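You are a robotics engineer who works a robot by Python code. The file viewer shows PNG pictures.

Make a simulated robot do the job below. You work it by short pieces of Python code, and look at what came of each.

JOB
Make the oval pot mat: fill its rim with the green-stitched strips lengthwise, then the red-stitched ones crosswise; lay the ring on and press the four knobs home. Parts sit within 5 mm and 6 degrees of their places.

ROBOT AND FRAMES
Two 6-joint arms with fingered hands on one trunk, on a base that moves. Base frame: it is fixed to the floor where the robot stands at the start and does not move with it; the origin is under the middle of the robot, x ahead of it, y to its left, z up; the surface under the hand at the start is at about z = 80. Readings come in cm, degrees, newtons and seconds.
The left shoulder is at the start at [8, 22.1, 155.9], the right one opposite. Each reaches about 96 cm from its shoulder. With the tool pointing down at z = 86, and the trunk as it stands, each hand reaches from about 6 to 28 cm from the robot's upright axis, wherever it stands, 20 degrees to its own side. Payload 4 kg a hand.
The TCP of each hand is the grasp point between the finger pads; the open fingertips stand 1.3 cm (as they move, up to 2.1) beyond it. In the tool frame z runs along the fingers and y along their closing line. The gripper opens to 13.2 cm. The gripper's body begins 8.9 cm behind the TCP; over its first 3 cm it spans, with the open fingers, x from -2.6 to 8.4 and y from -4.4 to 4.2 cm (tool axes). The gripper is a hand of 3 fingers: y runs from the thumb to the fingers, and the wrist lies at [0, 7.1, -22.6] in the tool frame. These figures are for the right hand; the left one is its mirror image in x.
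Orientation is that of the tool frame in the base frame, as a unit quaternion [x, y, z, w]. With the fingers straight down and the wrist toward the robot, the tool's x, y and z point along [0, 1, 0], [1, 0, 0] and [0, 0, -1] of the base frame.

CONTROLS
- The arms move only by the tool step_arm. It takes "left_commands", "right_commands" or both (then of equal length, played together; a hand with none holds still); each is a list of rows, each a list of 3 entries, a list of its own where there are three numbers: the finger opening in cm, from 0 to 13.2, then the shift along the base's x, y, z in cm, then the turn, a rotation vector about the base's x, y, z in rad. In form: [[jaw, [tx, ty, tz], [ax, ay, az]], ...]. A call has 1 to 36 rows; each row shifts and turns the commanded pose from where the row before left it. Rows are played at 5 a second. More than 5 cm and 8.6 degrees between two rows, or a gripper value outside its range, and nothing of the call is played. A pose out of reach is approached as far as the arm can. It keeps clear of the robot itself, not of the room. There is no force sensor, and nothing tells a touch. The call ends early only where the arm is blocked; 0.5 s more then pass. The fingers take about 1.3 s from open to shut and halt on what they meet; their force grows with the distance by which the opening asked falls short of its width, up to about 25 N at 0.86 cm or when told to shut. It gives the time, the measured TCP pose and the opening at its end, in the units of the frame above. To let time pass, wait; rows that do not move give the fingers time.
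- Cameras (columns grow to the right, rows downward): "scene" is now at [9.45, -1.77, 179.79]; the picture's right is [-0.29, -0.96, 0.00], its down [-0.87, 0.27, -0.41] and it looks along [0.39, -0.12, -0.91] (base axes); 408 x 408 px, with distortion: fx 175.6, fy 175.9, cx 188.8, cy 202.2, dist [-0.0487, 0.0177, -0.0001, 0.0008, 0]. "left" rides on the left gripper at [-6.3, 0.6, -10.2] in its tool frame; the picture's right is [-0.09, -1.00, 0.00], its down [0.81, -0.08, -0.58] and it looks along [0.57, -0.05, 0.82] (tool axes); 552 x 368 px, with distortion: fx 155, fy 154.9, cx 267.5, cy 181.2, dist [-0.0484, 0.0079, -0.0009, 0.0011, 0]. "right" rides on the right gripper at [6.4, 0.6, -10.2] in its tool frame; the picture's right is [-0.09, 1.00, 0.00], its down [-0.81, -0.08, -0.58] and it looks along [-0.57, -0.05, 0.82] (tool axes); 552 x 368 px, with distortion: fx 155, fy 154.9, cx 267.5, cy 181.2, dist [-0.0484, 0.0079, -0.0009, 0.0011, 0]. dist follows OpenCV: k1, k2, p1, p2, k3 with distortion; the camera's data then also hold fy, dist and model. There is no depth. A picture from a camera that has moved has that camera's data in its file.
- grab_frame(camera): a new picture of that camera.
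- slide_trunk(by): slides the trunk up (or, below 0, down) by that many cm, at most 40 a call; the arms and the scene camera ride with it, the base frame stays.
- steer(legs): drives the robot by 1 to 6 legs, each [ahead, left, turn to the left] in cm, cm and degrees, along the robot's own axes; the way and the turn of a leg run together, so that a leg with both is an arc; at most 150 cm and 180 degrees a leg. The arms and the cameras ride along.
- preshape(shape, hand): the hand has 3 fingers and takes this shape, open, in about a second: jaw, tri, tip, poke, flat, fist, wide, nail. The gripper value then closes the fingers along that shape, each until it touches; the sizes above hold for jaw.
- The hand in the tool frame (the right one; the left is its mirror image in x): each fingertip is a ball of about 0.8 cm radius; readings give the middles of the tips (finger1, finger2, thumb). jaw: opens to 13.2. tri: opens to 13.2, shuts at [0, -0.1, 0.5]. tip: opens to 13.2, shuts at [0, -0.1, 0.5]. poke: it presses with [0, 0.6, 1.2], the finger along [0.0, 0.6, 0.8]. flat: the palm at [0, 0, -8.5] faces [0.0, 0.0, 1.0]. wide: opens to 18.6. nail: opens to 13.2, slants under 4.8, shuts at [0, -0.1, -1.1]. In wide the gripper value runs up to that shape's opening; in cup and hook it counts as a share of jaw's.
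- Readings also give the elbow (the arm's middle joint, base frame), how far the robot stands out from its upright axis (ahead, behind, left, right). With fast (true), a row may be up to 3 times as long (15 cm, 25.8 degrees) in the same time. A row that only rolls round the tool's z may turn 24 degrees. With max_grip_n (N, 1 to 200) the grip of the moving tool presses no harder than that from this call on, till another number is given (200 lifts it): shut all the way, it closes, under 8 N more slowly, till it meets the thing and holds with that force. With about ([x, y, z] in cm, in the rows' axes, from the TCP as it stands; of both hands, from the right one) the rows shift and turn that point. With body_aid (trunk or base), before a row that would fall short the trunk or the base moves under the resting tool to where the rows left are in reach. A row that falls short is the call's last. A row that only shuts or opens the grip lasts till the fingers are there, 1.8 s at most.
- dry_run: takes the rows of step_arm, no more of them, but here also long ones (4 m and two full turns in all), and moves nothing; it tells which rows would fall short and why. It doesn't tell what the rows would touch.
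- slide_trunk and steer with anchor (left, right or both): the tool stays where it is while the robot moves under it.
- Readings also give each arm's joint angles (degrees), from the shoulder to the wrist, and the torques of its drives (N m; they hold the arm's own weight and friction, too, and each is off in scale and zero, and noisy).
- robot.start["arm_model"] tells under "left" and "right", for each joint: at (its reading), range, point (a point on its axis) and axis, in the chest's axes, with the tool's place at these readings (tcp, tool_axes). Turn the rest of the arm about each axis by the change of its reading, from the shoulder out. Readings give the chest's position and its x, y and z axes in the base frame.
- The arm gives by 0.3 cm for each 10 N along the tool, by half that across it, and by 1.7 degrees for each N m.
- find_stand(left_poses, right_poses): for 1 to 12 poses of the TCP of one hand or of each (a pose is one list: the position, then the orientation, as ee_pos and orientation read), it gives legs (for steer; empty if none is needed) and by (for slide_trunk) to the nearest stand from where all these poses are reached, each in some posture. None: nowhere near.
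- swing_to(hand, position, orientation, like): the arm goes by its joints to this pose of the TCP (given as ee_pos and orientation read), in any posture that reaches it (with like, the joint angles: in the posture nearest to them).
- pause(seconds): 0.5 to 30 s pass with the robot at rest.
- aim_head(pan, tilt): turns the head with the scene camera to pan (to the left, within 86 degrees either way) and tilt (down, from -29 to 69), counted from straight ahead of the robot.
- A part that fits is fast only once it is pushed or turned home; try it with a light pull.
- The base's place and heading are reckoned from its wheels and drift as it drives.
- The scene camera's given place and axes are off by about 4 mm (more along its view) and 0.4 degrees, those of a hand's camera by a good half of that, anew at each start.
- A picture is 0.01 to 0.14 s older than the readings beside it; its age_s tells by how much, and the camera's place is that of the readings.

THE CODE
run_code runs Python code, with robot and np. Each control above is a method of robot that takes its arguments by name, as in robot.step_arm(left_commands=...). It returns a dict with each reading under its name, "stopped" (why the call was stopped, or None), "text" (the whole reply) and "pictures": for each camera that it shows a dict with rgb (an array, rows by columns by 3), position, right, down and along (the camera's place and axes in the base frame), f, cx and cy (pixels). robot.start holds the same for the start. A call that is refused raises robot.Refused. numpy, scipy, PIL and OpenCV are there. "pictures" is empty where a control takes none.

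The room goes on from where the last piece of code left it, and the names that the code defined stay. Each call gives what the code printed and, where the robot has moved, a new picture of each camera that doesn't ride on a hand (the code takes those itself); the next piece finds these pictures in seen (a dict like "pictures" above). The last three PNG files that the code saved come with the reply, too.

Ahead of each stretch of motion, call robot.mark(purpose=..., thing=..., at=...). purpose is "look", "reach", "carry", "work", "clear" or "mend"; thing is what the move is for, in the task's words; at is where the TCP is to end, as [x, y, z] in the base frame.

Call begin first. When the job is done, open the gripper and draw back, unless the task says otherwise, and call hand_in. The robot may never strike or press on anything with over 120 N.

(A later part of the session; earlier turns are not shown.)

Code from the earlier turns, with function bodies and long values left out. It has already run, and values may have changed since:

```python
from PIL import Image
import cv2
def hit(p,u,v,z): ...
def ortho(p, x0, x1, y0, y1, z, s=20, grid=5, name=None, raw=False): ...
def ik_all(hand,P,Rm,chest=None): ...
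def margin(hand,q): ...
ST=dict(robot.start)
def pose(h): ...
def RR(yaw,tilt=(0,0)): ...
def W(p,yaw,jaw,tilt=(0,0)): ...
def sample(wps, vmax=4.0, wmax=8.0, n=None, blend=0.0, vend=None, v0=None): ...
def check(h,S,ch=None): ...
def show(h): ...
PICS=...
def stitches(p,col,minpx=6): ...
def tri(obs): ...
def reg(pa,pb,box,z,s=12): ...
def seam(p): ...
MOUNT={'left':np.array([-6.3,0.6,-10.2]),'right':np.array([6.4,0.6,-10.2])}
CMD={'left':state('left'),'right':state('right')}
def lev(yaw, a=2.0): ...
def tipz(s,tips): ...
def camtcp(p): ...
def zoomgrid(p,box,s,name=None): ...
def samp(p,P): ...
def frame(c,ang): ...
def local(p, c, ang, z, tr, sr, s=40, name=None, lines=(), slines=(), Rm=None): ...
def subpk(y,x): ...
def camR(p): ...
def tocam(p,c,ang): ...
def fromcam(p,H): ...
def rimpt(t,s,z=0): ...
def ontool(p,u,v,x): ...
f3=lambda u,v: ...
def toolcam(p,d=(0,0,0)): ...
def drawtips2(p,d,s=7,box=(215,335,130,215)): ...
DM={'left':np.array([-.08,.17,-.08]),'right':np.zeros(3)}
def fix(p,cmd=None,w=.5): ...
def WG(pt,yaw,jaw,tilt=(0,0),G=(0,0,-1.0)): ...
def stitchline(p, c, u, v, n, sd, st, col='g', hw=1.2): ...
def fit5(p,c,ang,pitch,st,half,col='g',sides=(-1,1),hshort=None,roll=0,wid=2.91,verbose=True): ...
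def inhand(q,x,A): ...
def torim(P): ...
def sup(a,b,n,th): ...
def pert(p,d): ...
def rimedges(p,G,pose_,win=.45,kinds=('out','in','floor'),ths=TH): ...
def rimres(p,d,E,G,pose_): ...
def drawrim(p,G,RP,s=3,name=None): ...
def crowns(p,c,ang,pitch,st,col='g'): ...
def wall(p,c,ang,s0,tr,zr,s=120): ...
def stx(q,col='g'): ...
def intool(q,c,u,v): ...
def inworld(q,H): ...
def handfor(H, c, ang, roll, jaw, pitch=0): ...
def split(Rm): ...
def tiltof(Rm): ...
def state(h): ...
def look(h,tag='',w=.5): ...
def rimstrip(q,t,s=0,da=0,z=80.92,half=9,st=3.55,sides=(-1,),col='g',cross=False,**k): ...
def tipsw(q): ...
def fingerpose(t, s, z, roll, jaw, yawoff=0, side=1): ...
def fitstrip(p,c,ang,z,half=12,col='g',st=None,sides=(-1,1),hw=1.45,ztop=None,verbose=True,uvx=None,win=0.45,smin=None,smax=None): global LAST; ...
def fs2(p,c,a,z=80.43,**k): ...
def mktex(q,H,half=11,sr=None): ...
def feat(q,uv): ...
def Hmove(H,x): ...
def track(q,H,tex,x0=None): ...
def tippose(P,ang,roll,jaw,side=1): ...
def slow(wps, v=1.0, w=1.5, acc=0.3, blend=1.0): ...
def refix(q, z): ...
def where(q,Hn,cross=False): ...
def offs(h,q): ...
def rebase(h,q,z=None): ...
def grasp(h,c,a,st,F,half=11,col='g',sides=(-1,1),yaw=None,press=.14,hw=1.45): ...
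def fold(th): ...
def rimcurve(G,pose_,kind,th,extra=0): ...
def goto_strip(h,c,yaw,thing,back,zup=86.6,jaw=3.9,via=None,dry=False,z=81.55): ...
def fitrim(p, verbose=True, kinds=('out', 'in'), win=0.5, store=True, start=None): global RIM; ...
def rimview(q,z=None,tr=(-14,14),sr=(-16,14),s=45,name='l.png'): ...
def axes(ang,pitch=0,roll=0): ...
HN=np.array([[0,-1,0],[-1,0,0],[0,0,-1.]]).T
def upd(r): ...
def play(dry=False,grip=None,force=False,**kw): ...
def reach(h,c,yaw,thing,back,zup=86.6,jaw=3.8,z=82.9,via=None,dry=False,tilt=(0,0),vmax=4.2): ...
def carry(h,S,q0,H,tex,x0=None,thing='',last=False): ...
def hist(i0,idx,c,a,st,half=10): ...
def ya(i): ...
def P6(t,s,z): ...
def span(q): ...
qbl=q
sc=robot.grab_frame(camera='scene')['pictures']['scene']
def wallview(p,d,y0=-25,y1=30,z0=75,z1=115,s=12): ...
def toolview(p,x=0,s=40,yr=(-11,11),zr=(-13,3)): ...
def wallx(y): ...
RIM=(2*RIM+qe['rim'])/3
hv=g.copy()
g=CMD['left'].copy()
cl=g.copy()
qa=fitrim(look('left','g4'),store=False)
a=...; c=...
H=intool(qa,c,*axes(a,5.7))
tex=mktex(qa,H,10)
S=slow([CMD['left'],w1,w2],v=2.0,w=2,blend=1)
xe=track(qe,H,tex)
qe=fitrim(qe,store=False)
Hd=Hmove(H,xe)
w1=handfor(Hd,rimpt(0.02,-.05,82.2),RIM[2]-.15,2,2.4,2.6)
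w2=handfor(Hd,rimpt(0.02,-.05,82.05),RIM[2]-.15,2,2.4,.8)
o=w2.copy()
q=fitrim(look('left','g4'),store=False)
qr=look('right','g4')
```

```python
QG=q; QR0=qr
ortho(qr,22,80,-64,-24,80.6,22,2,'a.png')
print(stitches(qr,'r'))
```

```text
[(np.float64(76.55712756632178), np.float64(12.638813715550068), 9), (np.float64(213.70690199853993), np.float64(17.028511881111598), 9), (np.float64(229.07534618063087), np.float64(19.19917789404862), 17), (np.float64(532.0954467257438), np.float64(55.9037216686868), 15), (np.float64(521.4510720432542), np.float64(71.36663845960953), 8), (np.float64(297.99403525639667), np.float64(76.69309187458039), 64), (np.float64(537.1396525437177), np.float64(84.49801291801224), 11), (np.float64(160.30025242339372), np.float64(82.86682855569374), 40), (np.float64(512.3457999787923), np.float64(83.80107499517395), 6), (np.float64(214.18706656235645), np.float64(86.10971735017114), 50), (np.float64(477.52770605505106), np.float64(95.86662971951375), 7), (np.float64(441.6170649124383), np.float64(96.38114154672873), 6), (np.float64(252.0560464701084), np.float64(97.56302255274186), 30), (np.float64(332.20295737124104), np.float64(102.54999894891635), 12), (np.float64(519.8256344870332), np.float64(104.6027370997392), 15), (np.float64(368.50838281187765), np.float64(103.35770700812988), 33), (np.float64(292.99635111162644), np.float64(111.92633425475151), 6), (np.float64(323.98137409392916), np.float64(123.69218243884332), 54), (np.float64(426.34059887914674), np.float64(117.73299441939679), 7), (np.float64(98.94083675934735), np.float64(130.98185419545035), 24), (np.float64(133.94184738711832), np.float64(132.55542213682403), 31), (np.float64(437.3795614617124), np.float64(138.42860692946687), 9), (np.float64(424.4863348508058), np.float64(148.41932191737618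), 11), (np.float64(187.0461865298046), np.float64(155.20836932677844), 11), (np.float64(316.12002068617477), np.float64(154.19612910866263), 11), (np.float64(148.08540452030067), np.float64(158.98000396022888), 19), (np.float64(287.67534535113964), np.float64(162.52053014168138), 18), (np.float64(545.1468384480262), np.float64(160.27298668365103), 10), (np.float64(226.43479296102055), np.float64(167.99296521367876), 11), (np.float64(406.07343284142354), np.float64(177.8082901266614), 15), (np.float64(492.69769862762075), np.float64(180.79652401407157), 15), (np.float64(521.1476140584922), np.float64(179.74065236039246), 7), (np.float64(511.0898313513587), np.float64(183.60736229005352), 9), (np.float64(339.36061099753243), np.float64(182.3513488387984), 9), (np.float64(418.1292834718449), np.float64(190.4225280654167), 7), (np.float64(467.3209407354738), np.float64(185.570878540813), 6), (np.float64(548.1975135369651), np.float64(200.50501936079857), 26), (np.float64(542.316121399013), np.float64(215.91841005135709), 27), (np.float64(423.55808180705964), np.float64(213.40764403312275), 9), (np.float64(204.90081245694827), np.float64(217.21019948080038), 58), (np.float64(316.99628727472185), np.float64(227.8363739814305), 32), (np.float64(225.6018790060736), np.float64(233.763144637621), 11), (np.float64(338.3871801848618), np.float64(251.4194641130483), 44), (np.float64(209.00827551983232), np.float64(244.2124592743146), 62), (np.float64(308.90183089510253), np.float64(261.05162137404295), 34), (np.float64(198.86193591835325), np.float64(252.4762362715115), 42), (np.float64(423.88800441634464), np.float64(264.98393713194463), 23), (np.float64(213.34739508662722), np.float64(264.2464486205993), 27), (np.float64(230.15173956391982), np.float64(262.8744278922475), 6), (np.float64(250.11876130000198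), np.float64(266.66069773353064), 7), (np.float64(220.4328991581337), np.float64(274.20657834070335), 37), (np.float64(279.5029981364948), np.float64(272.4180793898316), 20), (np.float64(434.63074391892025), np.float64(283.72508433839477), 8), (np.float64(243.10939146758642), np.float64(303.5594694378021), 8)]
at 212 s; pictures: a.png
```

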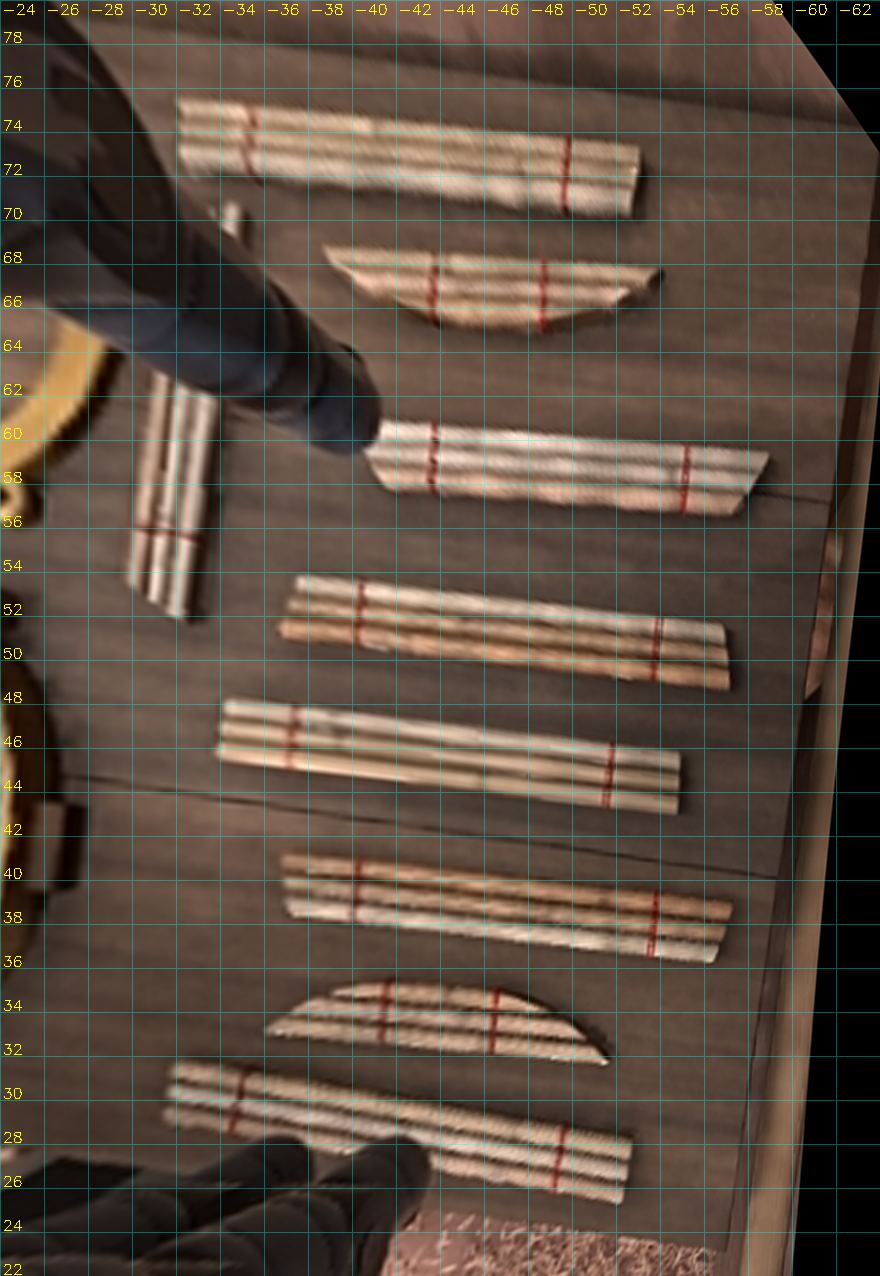

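```python
R0={'A':((72.8,-42.3),-6,7.2,10),'B':((66.6,-46.1),-3.5,2.55,2.5),'C':((58.6,-49.3),-4.8,5.75,8),'D':((51.3,-47.0),-6.5,6.75,9),'E':((45.6,-44.4),-6.6,7.2,10),'F':((38.7,-46.9),-6.2,6.75,9),'G':((33.9,-44.0),-5,2.55,2.5),'Hh':((28.6,-42.1),-9.5,7.3,10)}
REDS={}; ims=[]
for n,(c,a,st,half) in R0.items():
    sides=(-1,) if c[0]>45 else (1,)
    if n=='G': sides=(-1,); half=6
    if n=='B': sides=(1,); half=6
    if n=='E': sides=(-1,1)
    print(n,end=' '); c,a=fs2(qr,np.array(c),a,half=half,st=st,ztop=80.85,col='r',sides=sides); REDS[n]=(c,a)
    ims.append(local(qr,c,a,80.6,(-2,2),(-12,12),s=40,slines=(-10.5,10.5)))
Image.fromarray(np.vstack(ims)).save('a.png')
```

```text
A c [ 72.98 -42.68  80.43] ang -6.08 w 2.90 n 38 0 mad 0.032 stitch [-7.16  7.16] dt -0.01 ds 0.00
B c [ 67.   -46.31  80.43] ang -3.69 w 2.90 n 0 23 mad 0.014 stitch [-2.48  2.48] dt -0.01 ds -0.00
C c [ 58.74 -49.49  80.43] ang -4.63 w 2.90 n 29 0 mad 0.030 stitch [-5.69  5.69] dt -0.00 ds -0.00
D c [ 51.35 -47.16  80.43] ang -6.74 w 2.90 n 35 0 mad 0.028 stitch [-6.74  6.74] dt -0.01 ds 0.00
E c [ 45.62 -44.6   80.43] ang -6.91 w 2.83 n 39 39 mad 0.019 stitch [-7.2  7.2] dt -0.00 ds 0.00
F c [ 38.59 -47.01  80.43] ang -6.34 w 2.90 n 0 35 mad 0.019 stitch [-6.74  6.74] dt 0.00 ds 0.00
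G c [ 33.72 -44.05  80.43] ang -5.10 w 2.90 n 23 0 mad 0.013 stitch [-2.48  2.48] dt -0.00 ds -0.00
Hh c [ 28.28 -42.15  80.43] ang -10.22 w 2.90 n 0 38 mad 0.047 stitch [-7.33  7.33] dt 0.01 ds 0.00
at 212 s; pictures: a.png
```

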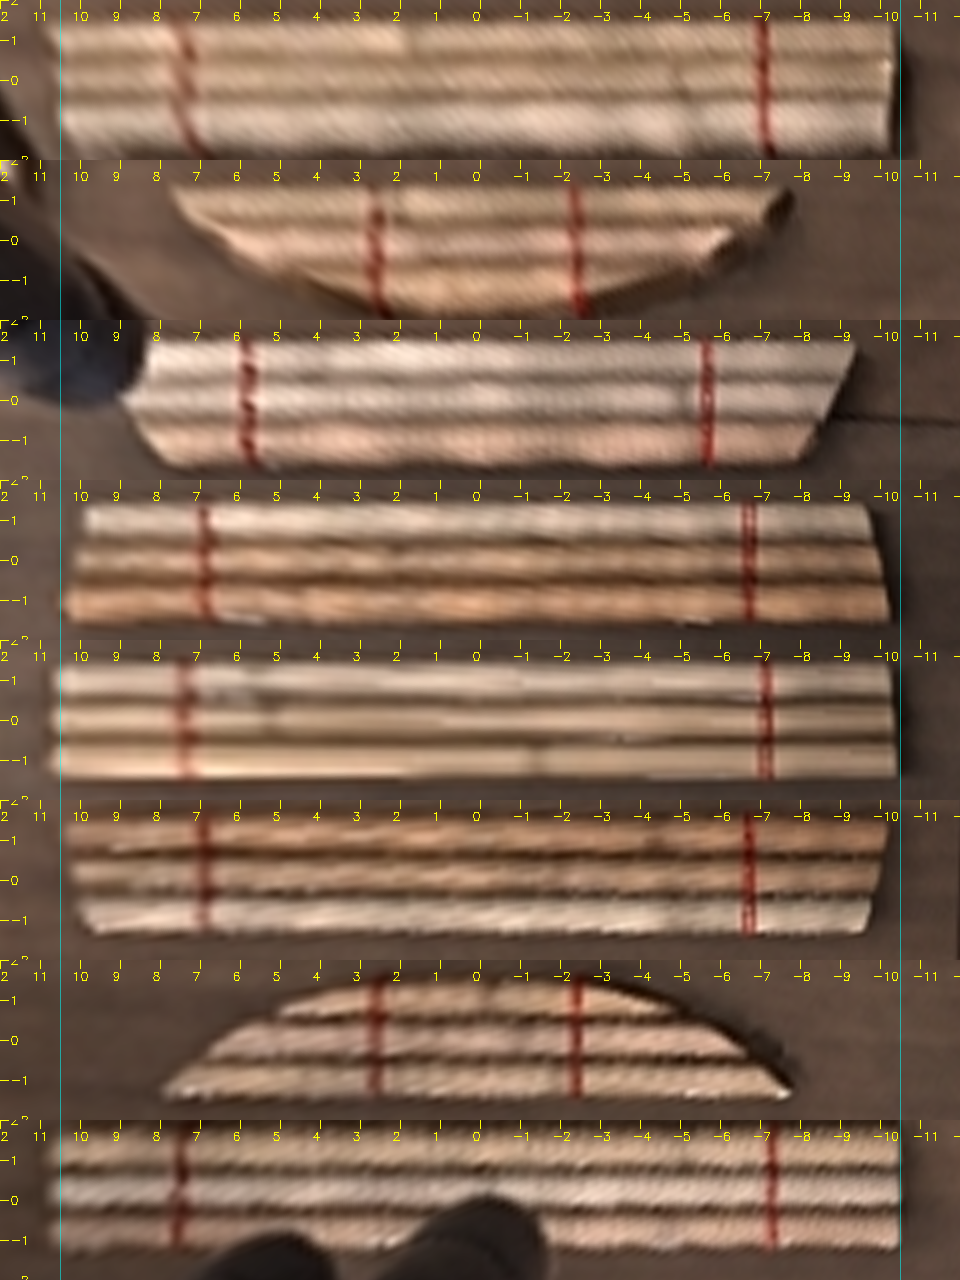

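```python
am=robot.start['arm_model']['right']; print([ (j['range']) for j in am['joints']] if 'joints' in am else am)
# post and log
s0=dict(robot.start['pictures']['scene']); 
print('post foot',tri([(s0,150+440/4,60+440/4),(sc,230+290/4,605/4)]))
print('post up',hit(s0,150+700/4,60+0/4,150),hit(sc,230+712/4,100/4,140))
print('log floor',hit(qr,990/2.2,480/2.2,0),hit(qr,1085/2.2,450/2.2,0),hit(s0,150+400/4,60+700/4,0), hit(s0,150+430/4,60+810/4,0))
Image.fromarray(cv2.resize(s0['rgb'],None,fx=3,fy=3,interpolation=cv2.INTER_CUBIC)).save('s.png')
```

```text
{'at': [0.0, 38.83, 0.0, 37.1, 0.0, -115.8, 0.0], 'range': [[-107.0, 107.0], [-66.0, 124.0], [0.0, 0.0], [2.0, 147.0], [-164.0, 164.0], [-115.0, 115.0], [-172.0, 172.0]], 'point': [[7.4, -22.08, 10.4], [7.44, -22.08, 0.04], [14.53, -22.08, -8.7], [34.01, -22.08, -26.7], [43.72, -22.08, -33.0], [66.3, -22.08, -38.57], [61.83, -22.08, -43.96]], 'axis': [[0.0036, 0.0, -1.0], [0.0, -1.0, 0.0], [0.0, 0.0, 0.0], [0.0, -1.0, 0.0], [0.9709, 0.0, -0.2395], [0.0, -1.0, 0.0001], [-0.6382, -0.0001, -0.7698]], 'slides': [False, False, False, False, False, False, False], 'tcp': [59.37, -22.08, -61.18], 'tool_axes': [[0.0, 1.0, -0.0001], [1.0, 0.0, 0.0059], [0.0059, -0.0001, -1.0]]}
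post foot (array([ 62.74855375, -70.50936226,  77.74260222]), [array([0.1, 0.1]), array([-0. , -0.1])])
post up [ 56.28783731 -60.27358549 150.        ] [ 49.00774553 -43.90540733 140.        ]
log floor [-141.4564076    87.79091707    0.        ] [-175.19910258   71.17675153    0.        ] [ 32.87246902 -75.89849092   0.        ] [  5.52909692 -71.369389     0.        ]
at 212 s; pictures: s.png
```

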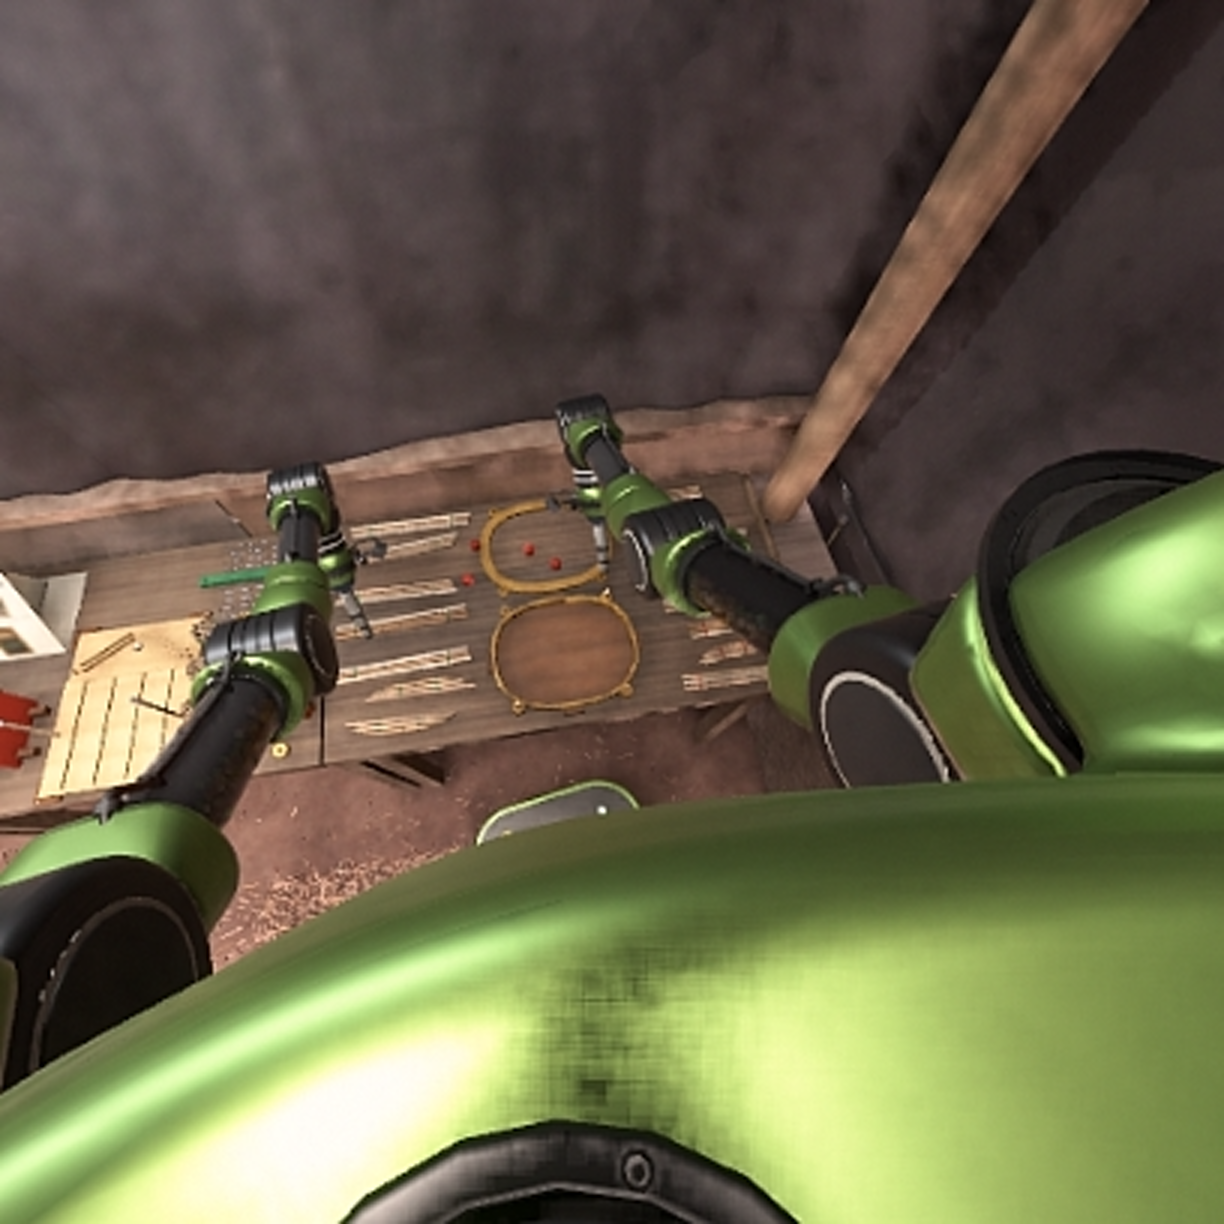

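```python
def pmargin(h,s,ch):
    so=ik_all(h,s[:3],RR(s[3],s[4:6]),ch)
    if not so: return -50,None
    return margin(h,so[0]),so[0]
picks=[W([c[0],c[1],81.4],a-180,3) for c,a in REDS.values()]+[W([61.3,-32.2,81.4],-96,3),W([67,-27.5,82.3],-96,3)]
places=[W(rimpt(0,s,83),-96,3,(r,0)) for s,r in [(-11,-20),(-8.5,-12),(-2.5,-12),(0,0),(2.5,12),(8.5,12),(11,20)]]
mids=[W([p[0]*.7+13,p[1]+8,87],-150,3) for p in picks[:8]]
ringR=[W([67.5,-27.5,81.4],-96,3),W(rimpt(0,-13.4,86),-96,3)]
ringL=[W([70.5,-1.5,81.4],-276,3),W(rimpt(0,13.4,86),-276,3)]
res=[]
for bx in (-6,-3,0,3,6):
    for by in (-16,-12,-8,-4,0,4):
        for z in (126,130,134,138,142):
            ch=np.array([bx,by,z]); m=[pmargin('right',s,ch)[0] for s in picks+places+mids+ringR]; ml=[pmargin('left',s,ch)[0] for s in ringL]
            res.append((min(m),min(ml),bx,by,z,int(np.argmin(m))))
res.sort(reverse=True)
for r in res[:14]: print(np.round(r,0))
print([np.round(r,0) for r in res if r[4]==134][:8])
```

```text
[  8. -50.   0.  -4. 142.   0.]
[  8. -50.  -3.  -4. 138.   0.]
[  7. -50.   3.   0. 142.  26.]
[  7.  21.   6.  -4. 142.   0.]
[  7. -50.   3.  -4. 142.   0.]
[  6.  25.   6.   0. 142.  26.]
[  5.  16.   6.  -4. 138.   0.]
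[  5. -50.   0.  -4. 138.   0.]
[  5.  15.   3.  -4. 138.   0.]
[  3. -50.   0.   0. 138.  26.]
[  3. -50.   3.   4. 142.  26.]
[  3. -50.  -3.  -4. 134.  26.]
[  2.  19.   3.   0. 138.  26.]
[  2.  10.   0.  -4. 134.  26.]
[array([  3., -50.,  -3.,  -4., 134.,  26.]), array([  2.,  10.,   0.,  -4., 134.,  26.]), array([  1.,  10.,   3.,  -4., 134.,  26.]), array([  1.,  11.,   6.,  -4., 134.,  26.]), array([ -0.,   7.,   6.,  -8., 134.,   0.]), array([ -1., -50.,  -3.,   0., 134.,  26.]), array([ -1.,   6.,   3.,  -8., 134.,   0.]), array([ -1.,   6.,   0.,  -8., 134.,   0.])]
at 212 s; pictures: none, as the robot has not moved
```

```python
names=list(REDS)+['X','Xring']+['p%d'%s for s in(-11,-8,-2,0,2,8,11)]+['m'+n for n in REDS]+['ringpick','ringplace']
ALL=picks+places+mids+ringR
for ch in ([2,-2,138],[0,0,136],[3,-2,141]):
    print(ch)
    for n,s in zip(names,ALL):
        m,qq=pmargin('right',s,np.array(ch)); 
        if m<22: print('  ',n,round(m),None if qq is None else qq.round(0))
    for s in ringL: m,qq=pmargin('left',s,np.array(ch)); print('   L',round(m),None if qq is None else qq.round(0))
ortho(QG,52,84,-32,6,80.6,26,2,'a.png')
ortho(qbl,52,84,-32,6,80.9,26,2,'l.png')
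```

```text
[2, -2, 138]
   A 8 [ 17.  37.   0.  49.  10. -47. 164.]
   B 16 [ 23.  28.   0.  65.  15. -55. 156.]
   C 21 [ 30.  17.   0.  80.  19. -62. 151.]
   D 20 [ 32.   5.   0.  96.  18. -65. 152.]
   E 21 [ 34.  -4.   0. 107.  19. -67. 151.]
   Hh 22 [ 54. -27.   0. 125.  29. -70. 132.]
   X 15 [  16.   24.    0.   70.   40. -100.   84.]
   p-11 15 [  -5.   -8.    0.  115.   20. -100.  104.]
   p-8 15 [  -3.   -8.    0.  115.   28. -100.  105.]
   p-2 20 [-13.  -6.   0. 113.  26. -95. 114.]
   mG 19 [ 36. -17.   0. 128.  36. -92. 121.]
   mHh 14 [ 38. -24.   0. 133.  37. -91. 118.]
   ringplace 5 [  14.   -7.    0.  117.   43. -110.   97.]
   L 15 [-13.  54.   0.  17.  43. -71.  83.]
   L 17 [-18.   1.   0. 109.  39. -98. 111.]
[0, 0, 136]
   A 10 [ 19.  42.   0.  42.  11. -46. 162.]
   B 17 [ 24.  32.   0.  60.  16. -55. 155.]
   C 22 [ 31.  22.   0.  77.  19. -63. 150.]
   D 20 [ 33.  10.   0.  94.  18. -68. 152.]
   E 21 [ 35.   0.   0. 105.  19. -70. 151.]
   Hh 21 [ 53. -22.   0. 126.  27. -74. 136.]
   X 14 [  18.   29.    0.   66.   40. -101.   84.]
   Xring 21 [ 12.  38.   0.  52.  40. -94.  85.]
   p-11 10 [  -1.   -5.    0.  115.   20. -105.  102.]
   p-8 11 [   0.   -4.    0.  114.   29. -104.  104.]
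   p-2 15 [  -9.   -3.    0.  113.   27. -100.  112.]
   p0 18 [ -5.  -3.   0. 112.  39. -97. 110.]
   p2 21 [ -2.  -4.   0. 109.  52. -94. 108.]
   mF 19 [ 38.  -4.   0. 120.  37. -96. 123.]
   mG 19 [ 37. -11.   0. 126.  37. -96. 123.]
   mHh 15 [ 39. -18.   0. 132.  37. -96. 121.]
   ringplace 1 [  16.   -2.    0.  116.   44. -114.   98.]
   L -50 None
   L 16 [-19.   5.   0. 107.  39. -99. 114.]
[3, -2, 141]
   A 9 [ 18.  36.   0.  45.  11. -42. 163.]
   B 18 [ 24.  26.   0.  61.  17. -51. 154.]
   X 18 [ 17.  23.   0.  67.  39. -97.  81.]
   p-11 19 [ -5. -10.   0. 112.  19. -96. 103.]
   p-8 20 [ -3. -10.   0. 112.  28. -95. 103.]
   mHh 18 [ 40. -26.   0. 129.  37. -87. 114.]
   ringplace 8 [  14.   -9.    0.  114.   42. -107.   93.]
   L -50 None
   L 21 [-18.  -2.   0. 107.  39. -94. 109.]
at 212 s; pictures: a.png, l.png
```

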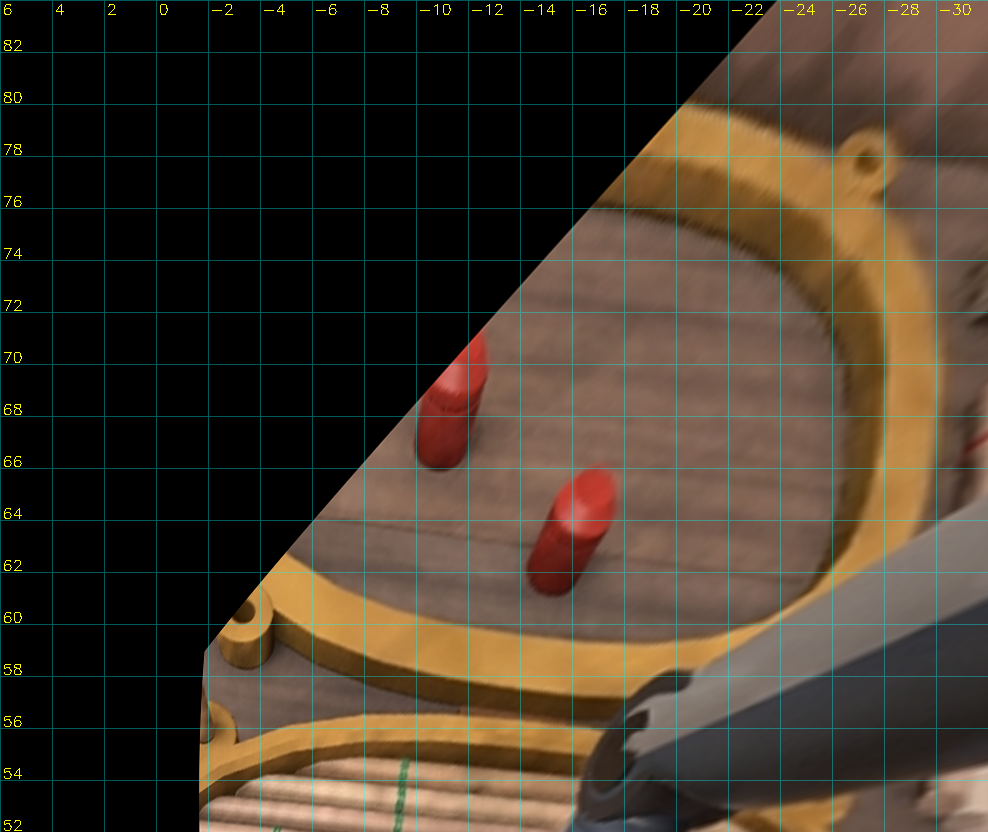

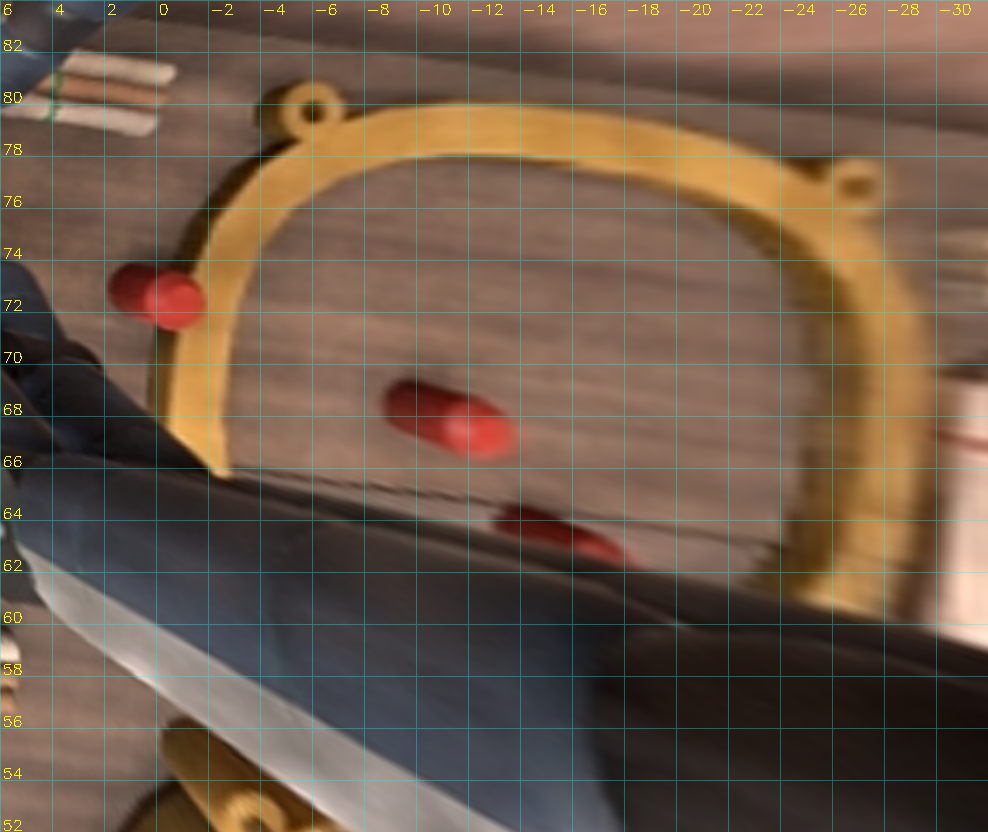

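```python
for ch in ([3,-2,138],[3,-3,139],[4,-3,138]):
    print(ch,[round(pmargin('right',s,np.array(ch))[0]) for s in ALL])
    for s in [W([70.5,-1.5,81.4],-98,3),W(rimpt(0,13.4,86.5),-96,3),W(rimpt(0,13.4,83.5),-96,3),W([52,20,92],-150,3),W([64.6,3.8,82],-140,3),W([72.7,.6,82],-140,3),W(rimpt(10,10.4,87),-140,3),W(rimpt(-10,10.4,87),-140,3)]:
        m,qq=pmargin('left',s,np.array(ch)); print('   L',s[:4].round(0),round(m),None if qq is None else qq.round(0))
    print(pmargin('right',CMD['right'],np.array(ch)))
rebase('left',QG)
a0=CMD['left'].copy(); w1=a0.copy(); w1[2]+=3.5; w2=W([52,20,92],-150,3.6)
S=sample([a0,w1,w2],vmax=4.2,blend=3); play(dry=True,left=S);
```

```text
[3, -2, 138] [8, 16, 22, 21, 22, 33, 27, 21, 14, 21, 15, 16, 20, 23, 26, 33, 37, 37, 33, 28, 26, 26, 22, 18, 14, 23, 4]
   L [ 70.  -2.  81. -98.] -50 None
   L [ 45.   2.  86. -96.] -10 [ -37.    7.    0.  102.  -42. -125.  -79.]
   L [ 45.   2.  84. -96.] -6 [ -37.    6.    0.   98.  -40. -121.  -75.]
   L [  52.   20.   92. -150.] 22 [  -6.    1.    0.  120.  -22.  -86. -150.]
   L [  65.    4.   82. -140.] 38 [ -23.   24.    0.   71.  -36.  -77. -114.]
   L [  73.    1.   82. -140.] 37 [ -23.   43.    0.   39.  -39.  -66. -106.]
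   L [  54.   -2.   87. -140.] 21 [ -35.   15.    0.   93.  -39.  -94. -113.]
   L [  34.   -0.   87. -140.] 6 [ -53.   -9.    0.  121.  -43. -109. -102.]
(np.float64(19.598205745363444), array([ 43.09161458,   2.62149918,   0.        , 124.88234626,
        26.1803186 , -95.40179425, 147.01978325]))
[3, -3, 139] [7, 16, 21, 20, 21, 33, 27, 22, 16, 23, 17, 18, 22, 25, 28, 36, 39, 37, 35, 30, 28, 28, 24, 19, 14, 25, 7]
   L [ 70.  -2.  81. -98.] -50 None
   L [ 45.   2.  86. -96.] -8 [ -36.    6.    0.  102.  -41. -123.  -78.]
   L [ 45.   2.  84. -96.] -4 [ -36.    5.    0.   98.  -40. -119.  -75.]
   L [  52.   20.   92. -150.] 22 [  -4.   -0.    0.  119.  -21.  -84. -150.]
   L [  65.    4.   82. -140.] 39 [ -22.   23.    0.   71.  -36.  -76. -114.]
   L [  73.    1.   82. -140.] 36 [ -22.   43.    0.   38.  -39.  -65. -106.]
   L [  54.   -2.   87. -140.] 22 [ -34.   14.    0.   93.  -38.  -93. -113.]
   L [  34.   -0.   87. -140.] 9 [ -52.  -11.    0.  120.  -42. -106. -102.]
(np.float64(21.490676395466252), array([ 41.86889317,   0.82693763,   0.        , 125.04888947,
        25.46313143, -93.5093236 , 147.19392407]))
[4, -3, 138] [6, 15, 21, 20, 21, 32, 25, 20, 14, 20, 15, 17, 21, 24, 28, 35, 39, 36, 33, 28, 26, 26, 22, 17, 12, 22, 5]
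   L [ 70.  -2.  81. -98.] -50 None
   L [ 45.   2.  86. -96.] -10 [ -37.    5.    0.  105.  -42. -125.  -79.]
   L [ 45.   2.  84. -96.] -6 [ -37.    4.    0.  101.  -40. -121.  -75.]
   L [  52.   20.   92. -150.] 21 [  -4.   -1.    0.  122.  -21.  -86. -151.]
   L [  65.    4.   82. -140.] 37 [ -23.   21.    0.   75.  -36.  -78. -116.]
   L [  73.    1.   82. -140.] 44 [ -22.   39.    0.   46.  -38.  -69. -109.]
   L [  54.   -2.   87. -140.] 20 [ -35.   13.    0.   96.  -38.  -95. -113.]
   L [  34.   -0.   87. -140.] 6 [ -54.  -11.    0.  123.  -43. -109. -102.]
(np.float64(19.326068478796643), array([ 43.01129817,   0.61518977,   0.        , 127.22306232,
        26.1510469 , -95.67393152, 147.22523135]))
left margin 12 elbow min 79 q5 -103..-84 q6 -132..-122 maxstep 7
every row is in reach
left fingertips at the last pose, as now bent (base frame): [[49.2, 19.8, 91.4], [50.2, 17.6, 91.4], [54.3, 21.3, 91.5]]
at 212 s; pictures: scene
```

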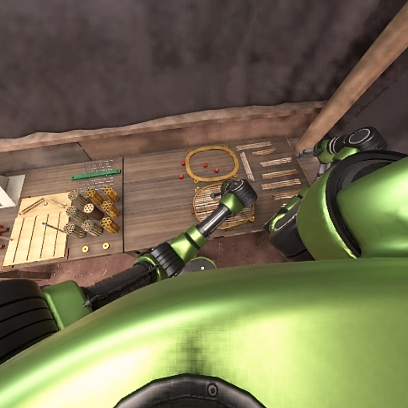

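```python
robot.mark(purpose='clear',thing='green centre strip',at=[52.,20.,92.])
play(left=S)
robot.mark(purpose='reach',thing='red-stitched strips',at=[66.8,-46.3,82.6])
print(ST['robot x, y, heading'],ST['chest position'])
r=upd(robot.steer(legs=[[-4.0,-18.2,0]],anchor='both')); print(r['stopped'],ST['robot x, y, heading'],ST['chest position'])
r=upd(robot.slide_trunk(by=4.8)); print(r['stopped'],ST['chest position'],ST['chest axes'])
for h in('left','right'): show(h); CMD[h]=state(h)
qr=look('right','stand2'); ql=look('left','stand2')
Image.fromarray(np.vstack([cv2.resize(p['rgb'],None,fx=1.8,fy=1.8,interpolation=cv2.INTER_CUBIC) for p in (qr,ql)])).save('a.png')
```

```text
left pos [51.93 20.01 91.78] yaw -150.00 tilt [-0.21 -0.14] w 3.66 tips [[-1.21, 2.64, 0.51], [1.19, 2.63, 0.5], [0.02, -2.64, 0.41]] q [-34.6, 6.1, 0.0, 120.4, -36.5, -103.3, -131.5] chest [6.82, 15.71, 133.9] t 214.9 stopped None
   err [-0.07  0.01 -0.22 -0.   -0.21 -0.14] tq [0.74, 8.85, 0.4, 8.71, -0.67, 0.35, -0.28]
[6.52, 15.93, 0.2] [6.82, 15.71, 133.9]
None [2.72, -2.57, -0.1] [2.99, -2.69, 134.01]
None [2.95, -2.57, 138.71] [[1.0, 0.0005, -0.0018], [-0.0005, 1.0, 0.0006], [0.0018, -0.0006, 1.0]]
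left pos [51.86 19.67 96.61] yaw -149.90 tilt [-0.06 -0.1 ] w 3.66 tips [[-1.21, 2.64, 0.51], [1.19, 2.63, 0.5], [0.02, -2.64, 0.41]] q [-5.3, 2.7, 0.0, 124.6, -21.8, -92.5, -152.5] chest [2.95, -2.57, 138.71] t 220.7 stopped None
right pos [ 43.01 -48.22 100.77] yaw -180.16 tilt [ 0.16 -0.  ] w 13.19 tips [[1.24, 7.41, 0.5], [-1.22, 7.39, 0.55], [0.05, -7.51, 0.39]] q [43.4, 5.6, 0.0, 129.5, 26.8, -102.2, 150.4] chest [2.95, -2.57, 138.71] t 220.7 stopped None
meas-cmd [ 0.08 -0.04  0.01] yaw -0.01 tilt [0.   0.08]
meas-cmd [ 0.04 -0.04  0.03] yaw -0.05 tilt [-0.03 -0.05]
at 221 s; pictures: scene, a.png
```

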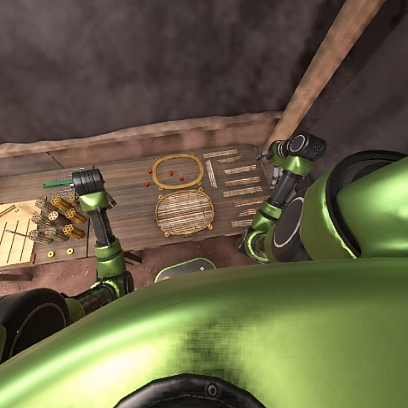

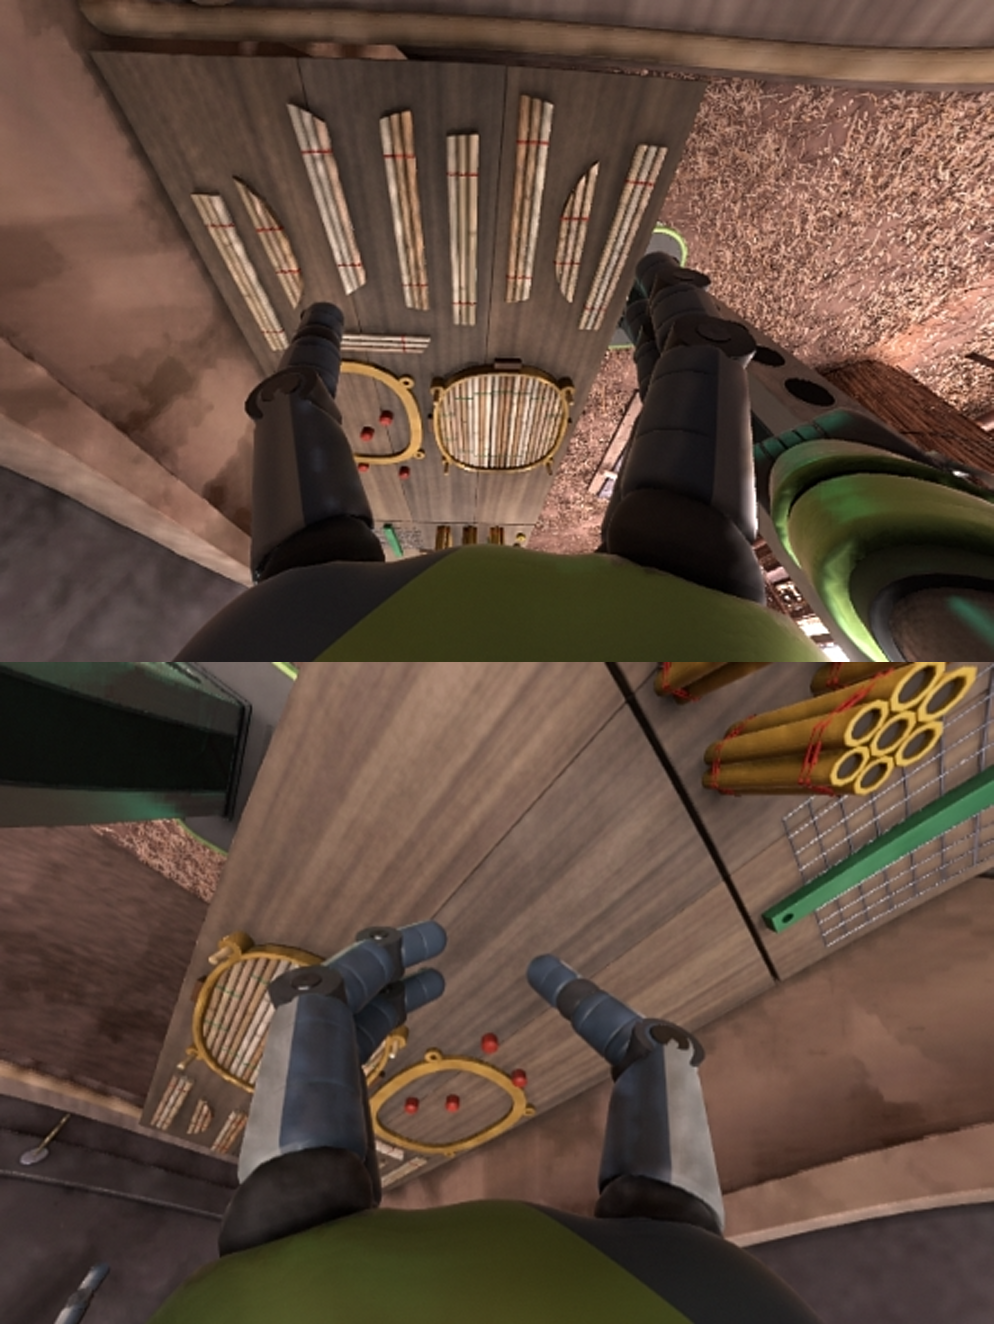

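```python
for n,(c,a) in list(REDS.items()):
    st,half=R0[n][2:]; st={7.2:7.19,2.55:2.48,5.75:5.69,6.75:6.74,7.3:7.33}[st]; R0[n]=(c,a,st,half)
    sides=(-1,) if c[0]>45 else (1,)
    if n=='G': sides=(-1,); half=6
    if n=='B': sides=(1,); half=6
    if n=='E': sides=(-1,1)
    print(n,end=' '); c2,a2=fs2(qr,np.array(c),a,half=half,st=st,ztop=80.85,col='r',sides=sides); print('      shift',(c2-c)[:2].round(2),round(a2-a,2)); REDS[n]=(c2,a2)
_=fitrim(qr,store=False); _=fitrim(ql,store=False)
c,a=REDS['B']
hv=W([c[0]-.3,c[1],86],a-180,3.7); g=W([c[0]-.15,c[1],82.7],a-180,3.7); w1=W([58,-47,90],a-180,5)
S=sample([CMD['right'],w1,hv,g],vmax=4.2,blend=3); S[:,6]=np.maximum(3.7,13.2-2.0*np.arange(1,len(S)+1)); print(S.round(1)); play(dry=True,right=S);
```

```text
A c [ 72.86 -42.61  80.43] ang -5.94 w 2.90 n 39 0 mad 0.035 stitch [-7.18  7.18] dt 0.00 ds 0.00
      shift [-0.12  0.07] 0.14
B c [ 66.85 -46.24  80.43] ang -3.65 w 2.90 n 0 23 mad 0.016 stitch [-2.48  2.48] dt -0.00 ds 0.00
      shift [-0.15  0.07] 0.04
C c [ 58.65 -49.4   80.43] ang -4.71 w 2.90 n 30 0 mad 0.026 stitch [-5.68  5.68] dt 0.00 ds 0.00
      shift [-0.09  0.09] -0.09
D c [ 51.25 -47.1   80.43] ang -6.45 w 2.90 n 32 0 mad 0.039 stitch [-6.73  6.73] dt -0.00 ds -0.00
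      shift [-0.1   0.06] 0.29
E c [ 45.52 -44.46  80.43] ang -6.83 w 2.83 n 39 39 mad 0.033 stitch [-7.18  7.18] dt 0.00 ds 0.00
      shift [-0.11  0.13] 0.08
F c [ 38.49 -46.89  80.43] ang -6.37 w 2.90 n 0 35 mad 0.022 stitch [-6.75  6.75] dt 0.00 ds -0.00
      shift [-0.1   0.12] -0.03
G c [ 33.65 -43.92  80.43] ang -5.04 w 2.90 n 23 0 mad 0.021 stitch [-2.48  2.48] dt -0.00 ds 0.00
      shift [-0.06  0.13] 0.05
Hh c [ 28.28 -42.07  80.43] ang -10.12 w 2.90 n 0 39 mad 0.032 stitch [-7.32  7.32] dt -0.01 ds 0.00
      shift [0.   0.09] 0.09
rim [ 43.34 -11.71  -5.61] moved [0. 0. 0.] cam dz, lean [0. 0. 0.] n 0 sd [0.6  0.6  3.   0.12] mad 0.00
rim [ 43.14 -11.59  -4.61] moved [-0.2   0.12  0.99] cam dz, lean [-0.06  0.02 -0.01] n 39 sd [0.19 0.12 2.53 0.1 ] mad 0.19
[[  44.5  -48.1   99.7 -180.5    0.1   -0.    11.2]
 [  47.8  -47.8   97.3 -181.3    0.1   -0.     9.2]
 [  51.2  -47.6   94.9 -182.1    0.1   -0.     7.2]
 [  54.5  -47.3   92.5 -182.8    0.    -0.     5.2]
 [  57.9  -47.    90.2 -183.5    0.    -0.     3.7]
 [  61.6  -46.7   88.3 -183.6    0.     0.     3.7]
 [  65.2  -46.4   86.5 -183.6    0.     0.     3.7]
 [  66.6  -46.2   83.9 -183.6    0.     0.     3.7]
 [  66.7  -46.2   82.7 -183.6    0.     0.     3.7]]
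right margin 14 elbow min 70 q5 -99..-57 q6 151..158 maxstep 10
every row is in reach
right fingertips at the last pose, as now bent (base frame): [[59.1, -47.1, 82.2], [59.3, -44.7, 82.2], [74.1, -46.8, 82.3]]
at 221 s; pictures: scene
```

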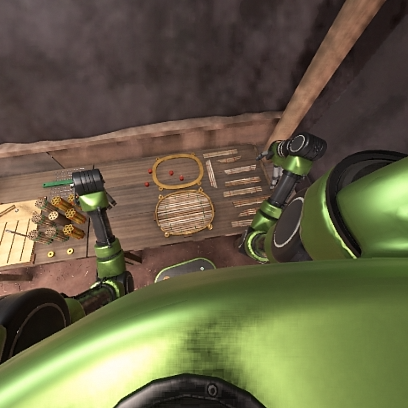

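```python
robot.mark(purpose='reach',thing='right red end piece',at=[float(x) for x in g[:3]])
play(right=S)
q=look('right','B'); print(DM,MOUNT)
Image.fromarray(cv2.resize(q['rgb'],None,fx=2.2,fy=2.2,interpolation=cv2.INTER_CUBIC)).save('a.png')
p=PICS[-1]
Image.fromarray(drawtips2(p,np.zeros(3),s=10,box=(200,320,130,215))).save('t.png')
```

```text
right pos [ 66.49 -46.21  82.72] yaw -183.56 tilt [-0.09 -0.24] w 3.68 tips [[1.2, 2.56, 0.47], [-1.22, 2.64, 0.46], [0.01, -2.83, 0.38]] q [23.6, 23.3, 0.0, 72.3, 15.1, -57.9, 156.4] chest [3.05, -2.8, 138.73] t 223.9 stopped None
   err [-0.21  0.03  0.02  0.08 -0.09 -0.24] tq [-0.36, 13.1, 0.18, 5.52, 0.23, 0.41, -0.23]
meas-cmd [-0.15 -0.07 -0.02] yaw 0.05 tilt [ 0.04 -0.18]
{'left': array([-0.08,  0.17, -0.08]), 'right': array([0., 0., 0.])} {'left': array([ -6.3,   0.6, -10.2]), 'right': array([  6.4,   0.6, -10.2])}
at 224 s; pictures: scene, a.png, t.png
```

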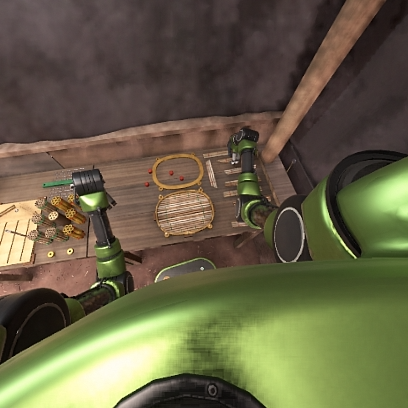

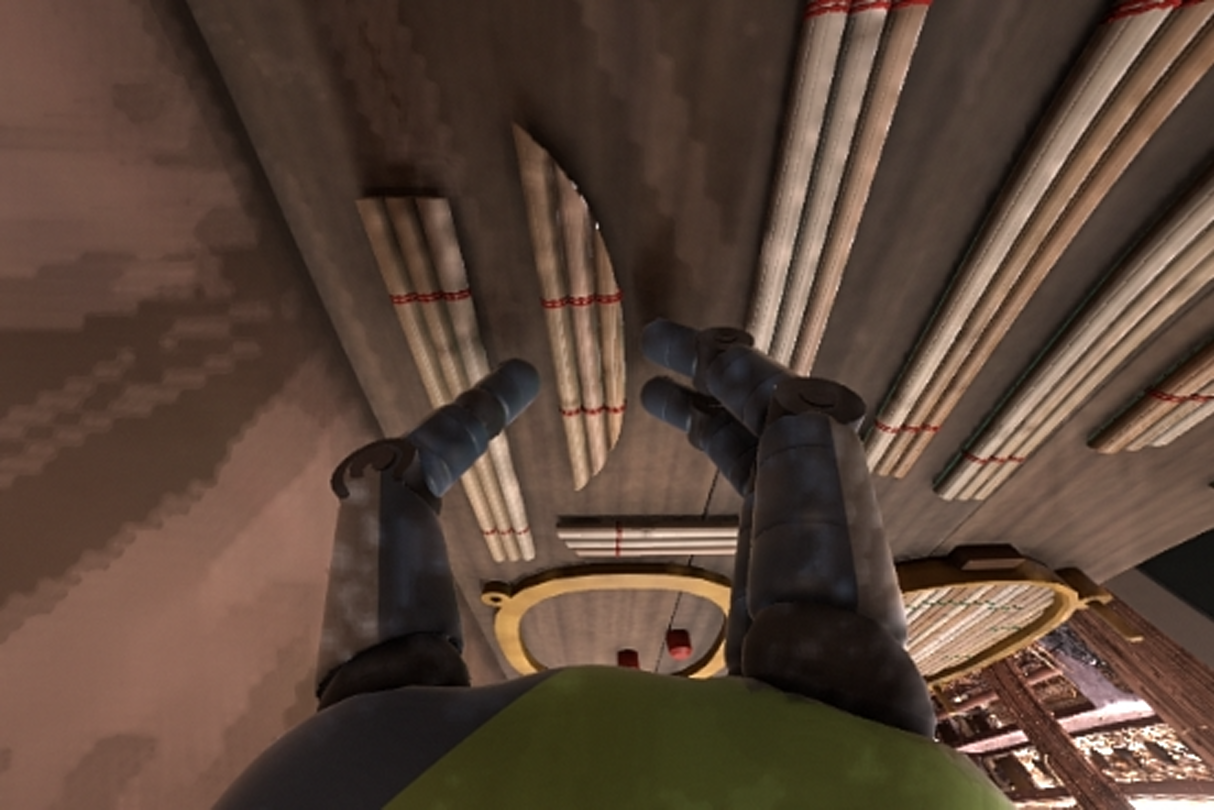

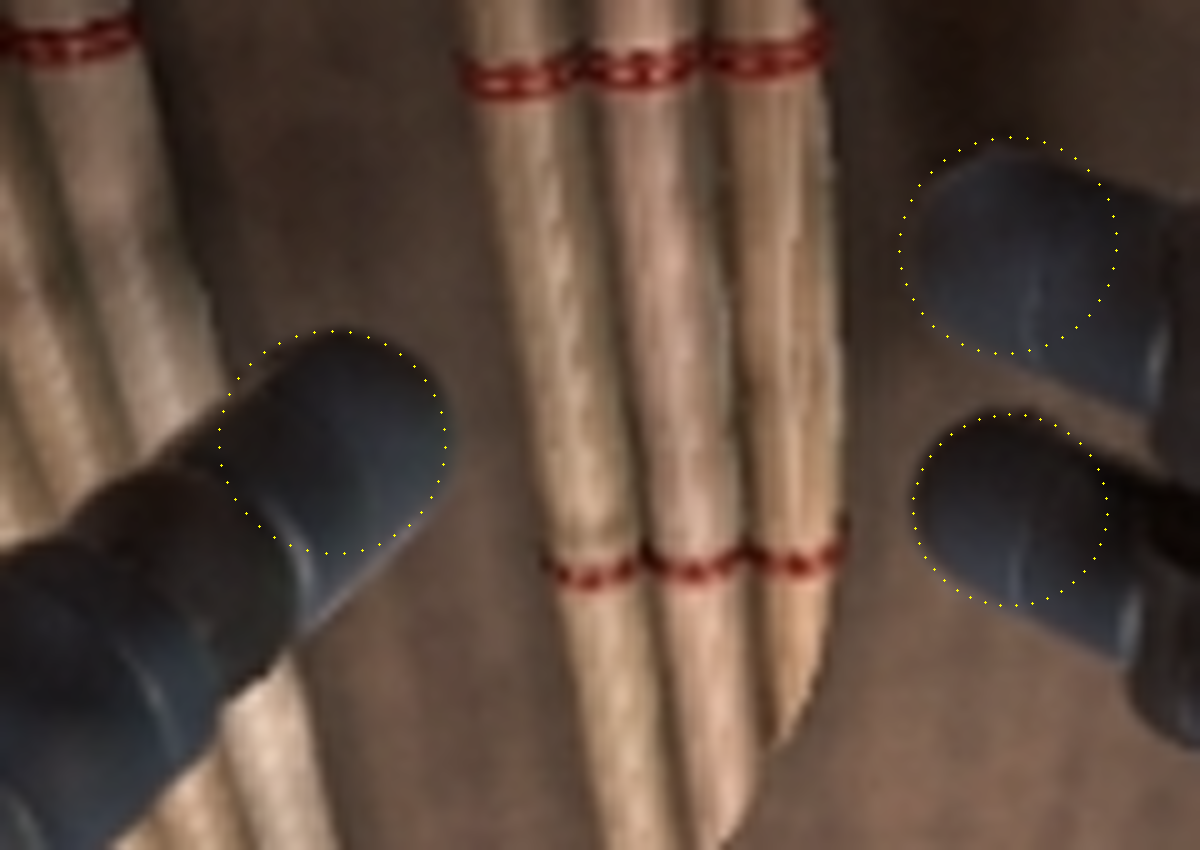

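```python
DM['right']=np.array([0.02,-.04,0]); q=fix(PICS[-1],CMD['right'])
def fitred(q,n,half=None,sides=(-1,1),c=None,a=None,**k):
    c0,a0=REDS[n]; st=R0[n][2]; half=min(R0[n][3],9) if half is None else half
    c,a=fs2(q,c0 if c is None else c,a0 if a is None else a,half=half,st=st,ztop=80.85,col='r',sides=sides,**k); REDS[n]=(c,a); return c,a
c,a=fitred(q,'B',half=6.5,sides=(1,)); print(intool(q,c,*frame(0,a))[0])
im1=local(q,c,a,80.45,(-11,9),(-12,14),s=40,lines=(-1.45,1.45),slines=(-2.48,2.48))
c2,a2=fitred(q,'C',sides=(1,))
im2=local(q,c2,a2,80.45,(-3,3),(-12,14),s=40,lines=(-1.45,1.45),slines=(-5.69,5.69))
Image.fromarray(np.clip(np.vstack([im1,im2])*1.4,0,255).astype(np.uint8)).save('l.png')
```

```text
c [ 66.72 -46.14  80.43] ang -3.83 w 2.90 n 0 25 mad 0.012 stitch [-2.48  2.48] dt 0.00 ds -0.00
[-0.13368073 -0.07871025  2.26216047]
c [ 58.58 -49.39  80.43] ang -4.92 w 2.90 n 0 19 mad 0.013 stitch [nan nan] dt 0.00 ds 0.00
at 224 s; pictures: l.png
```

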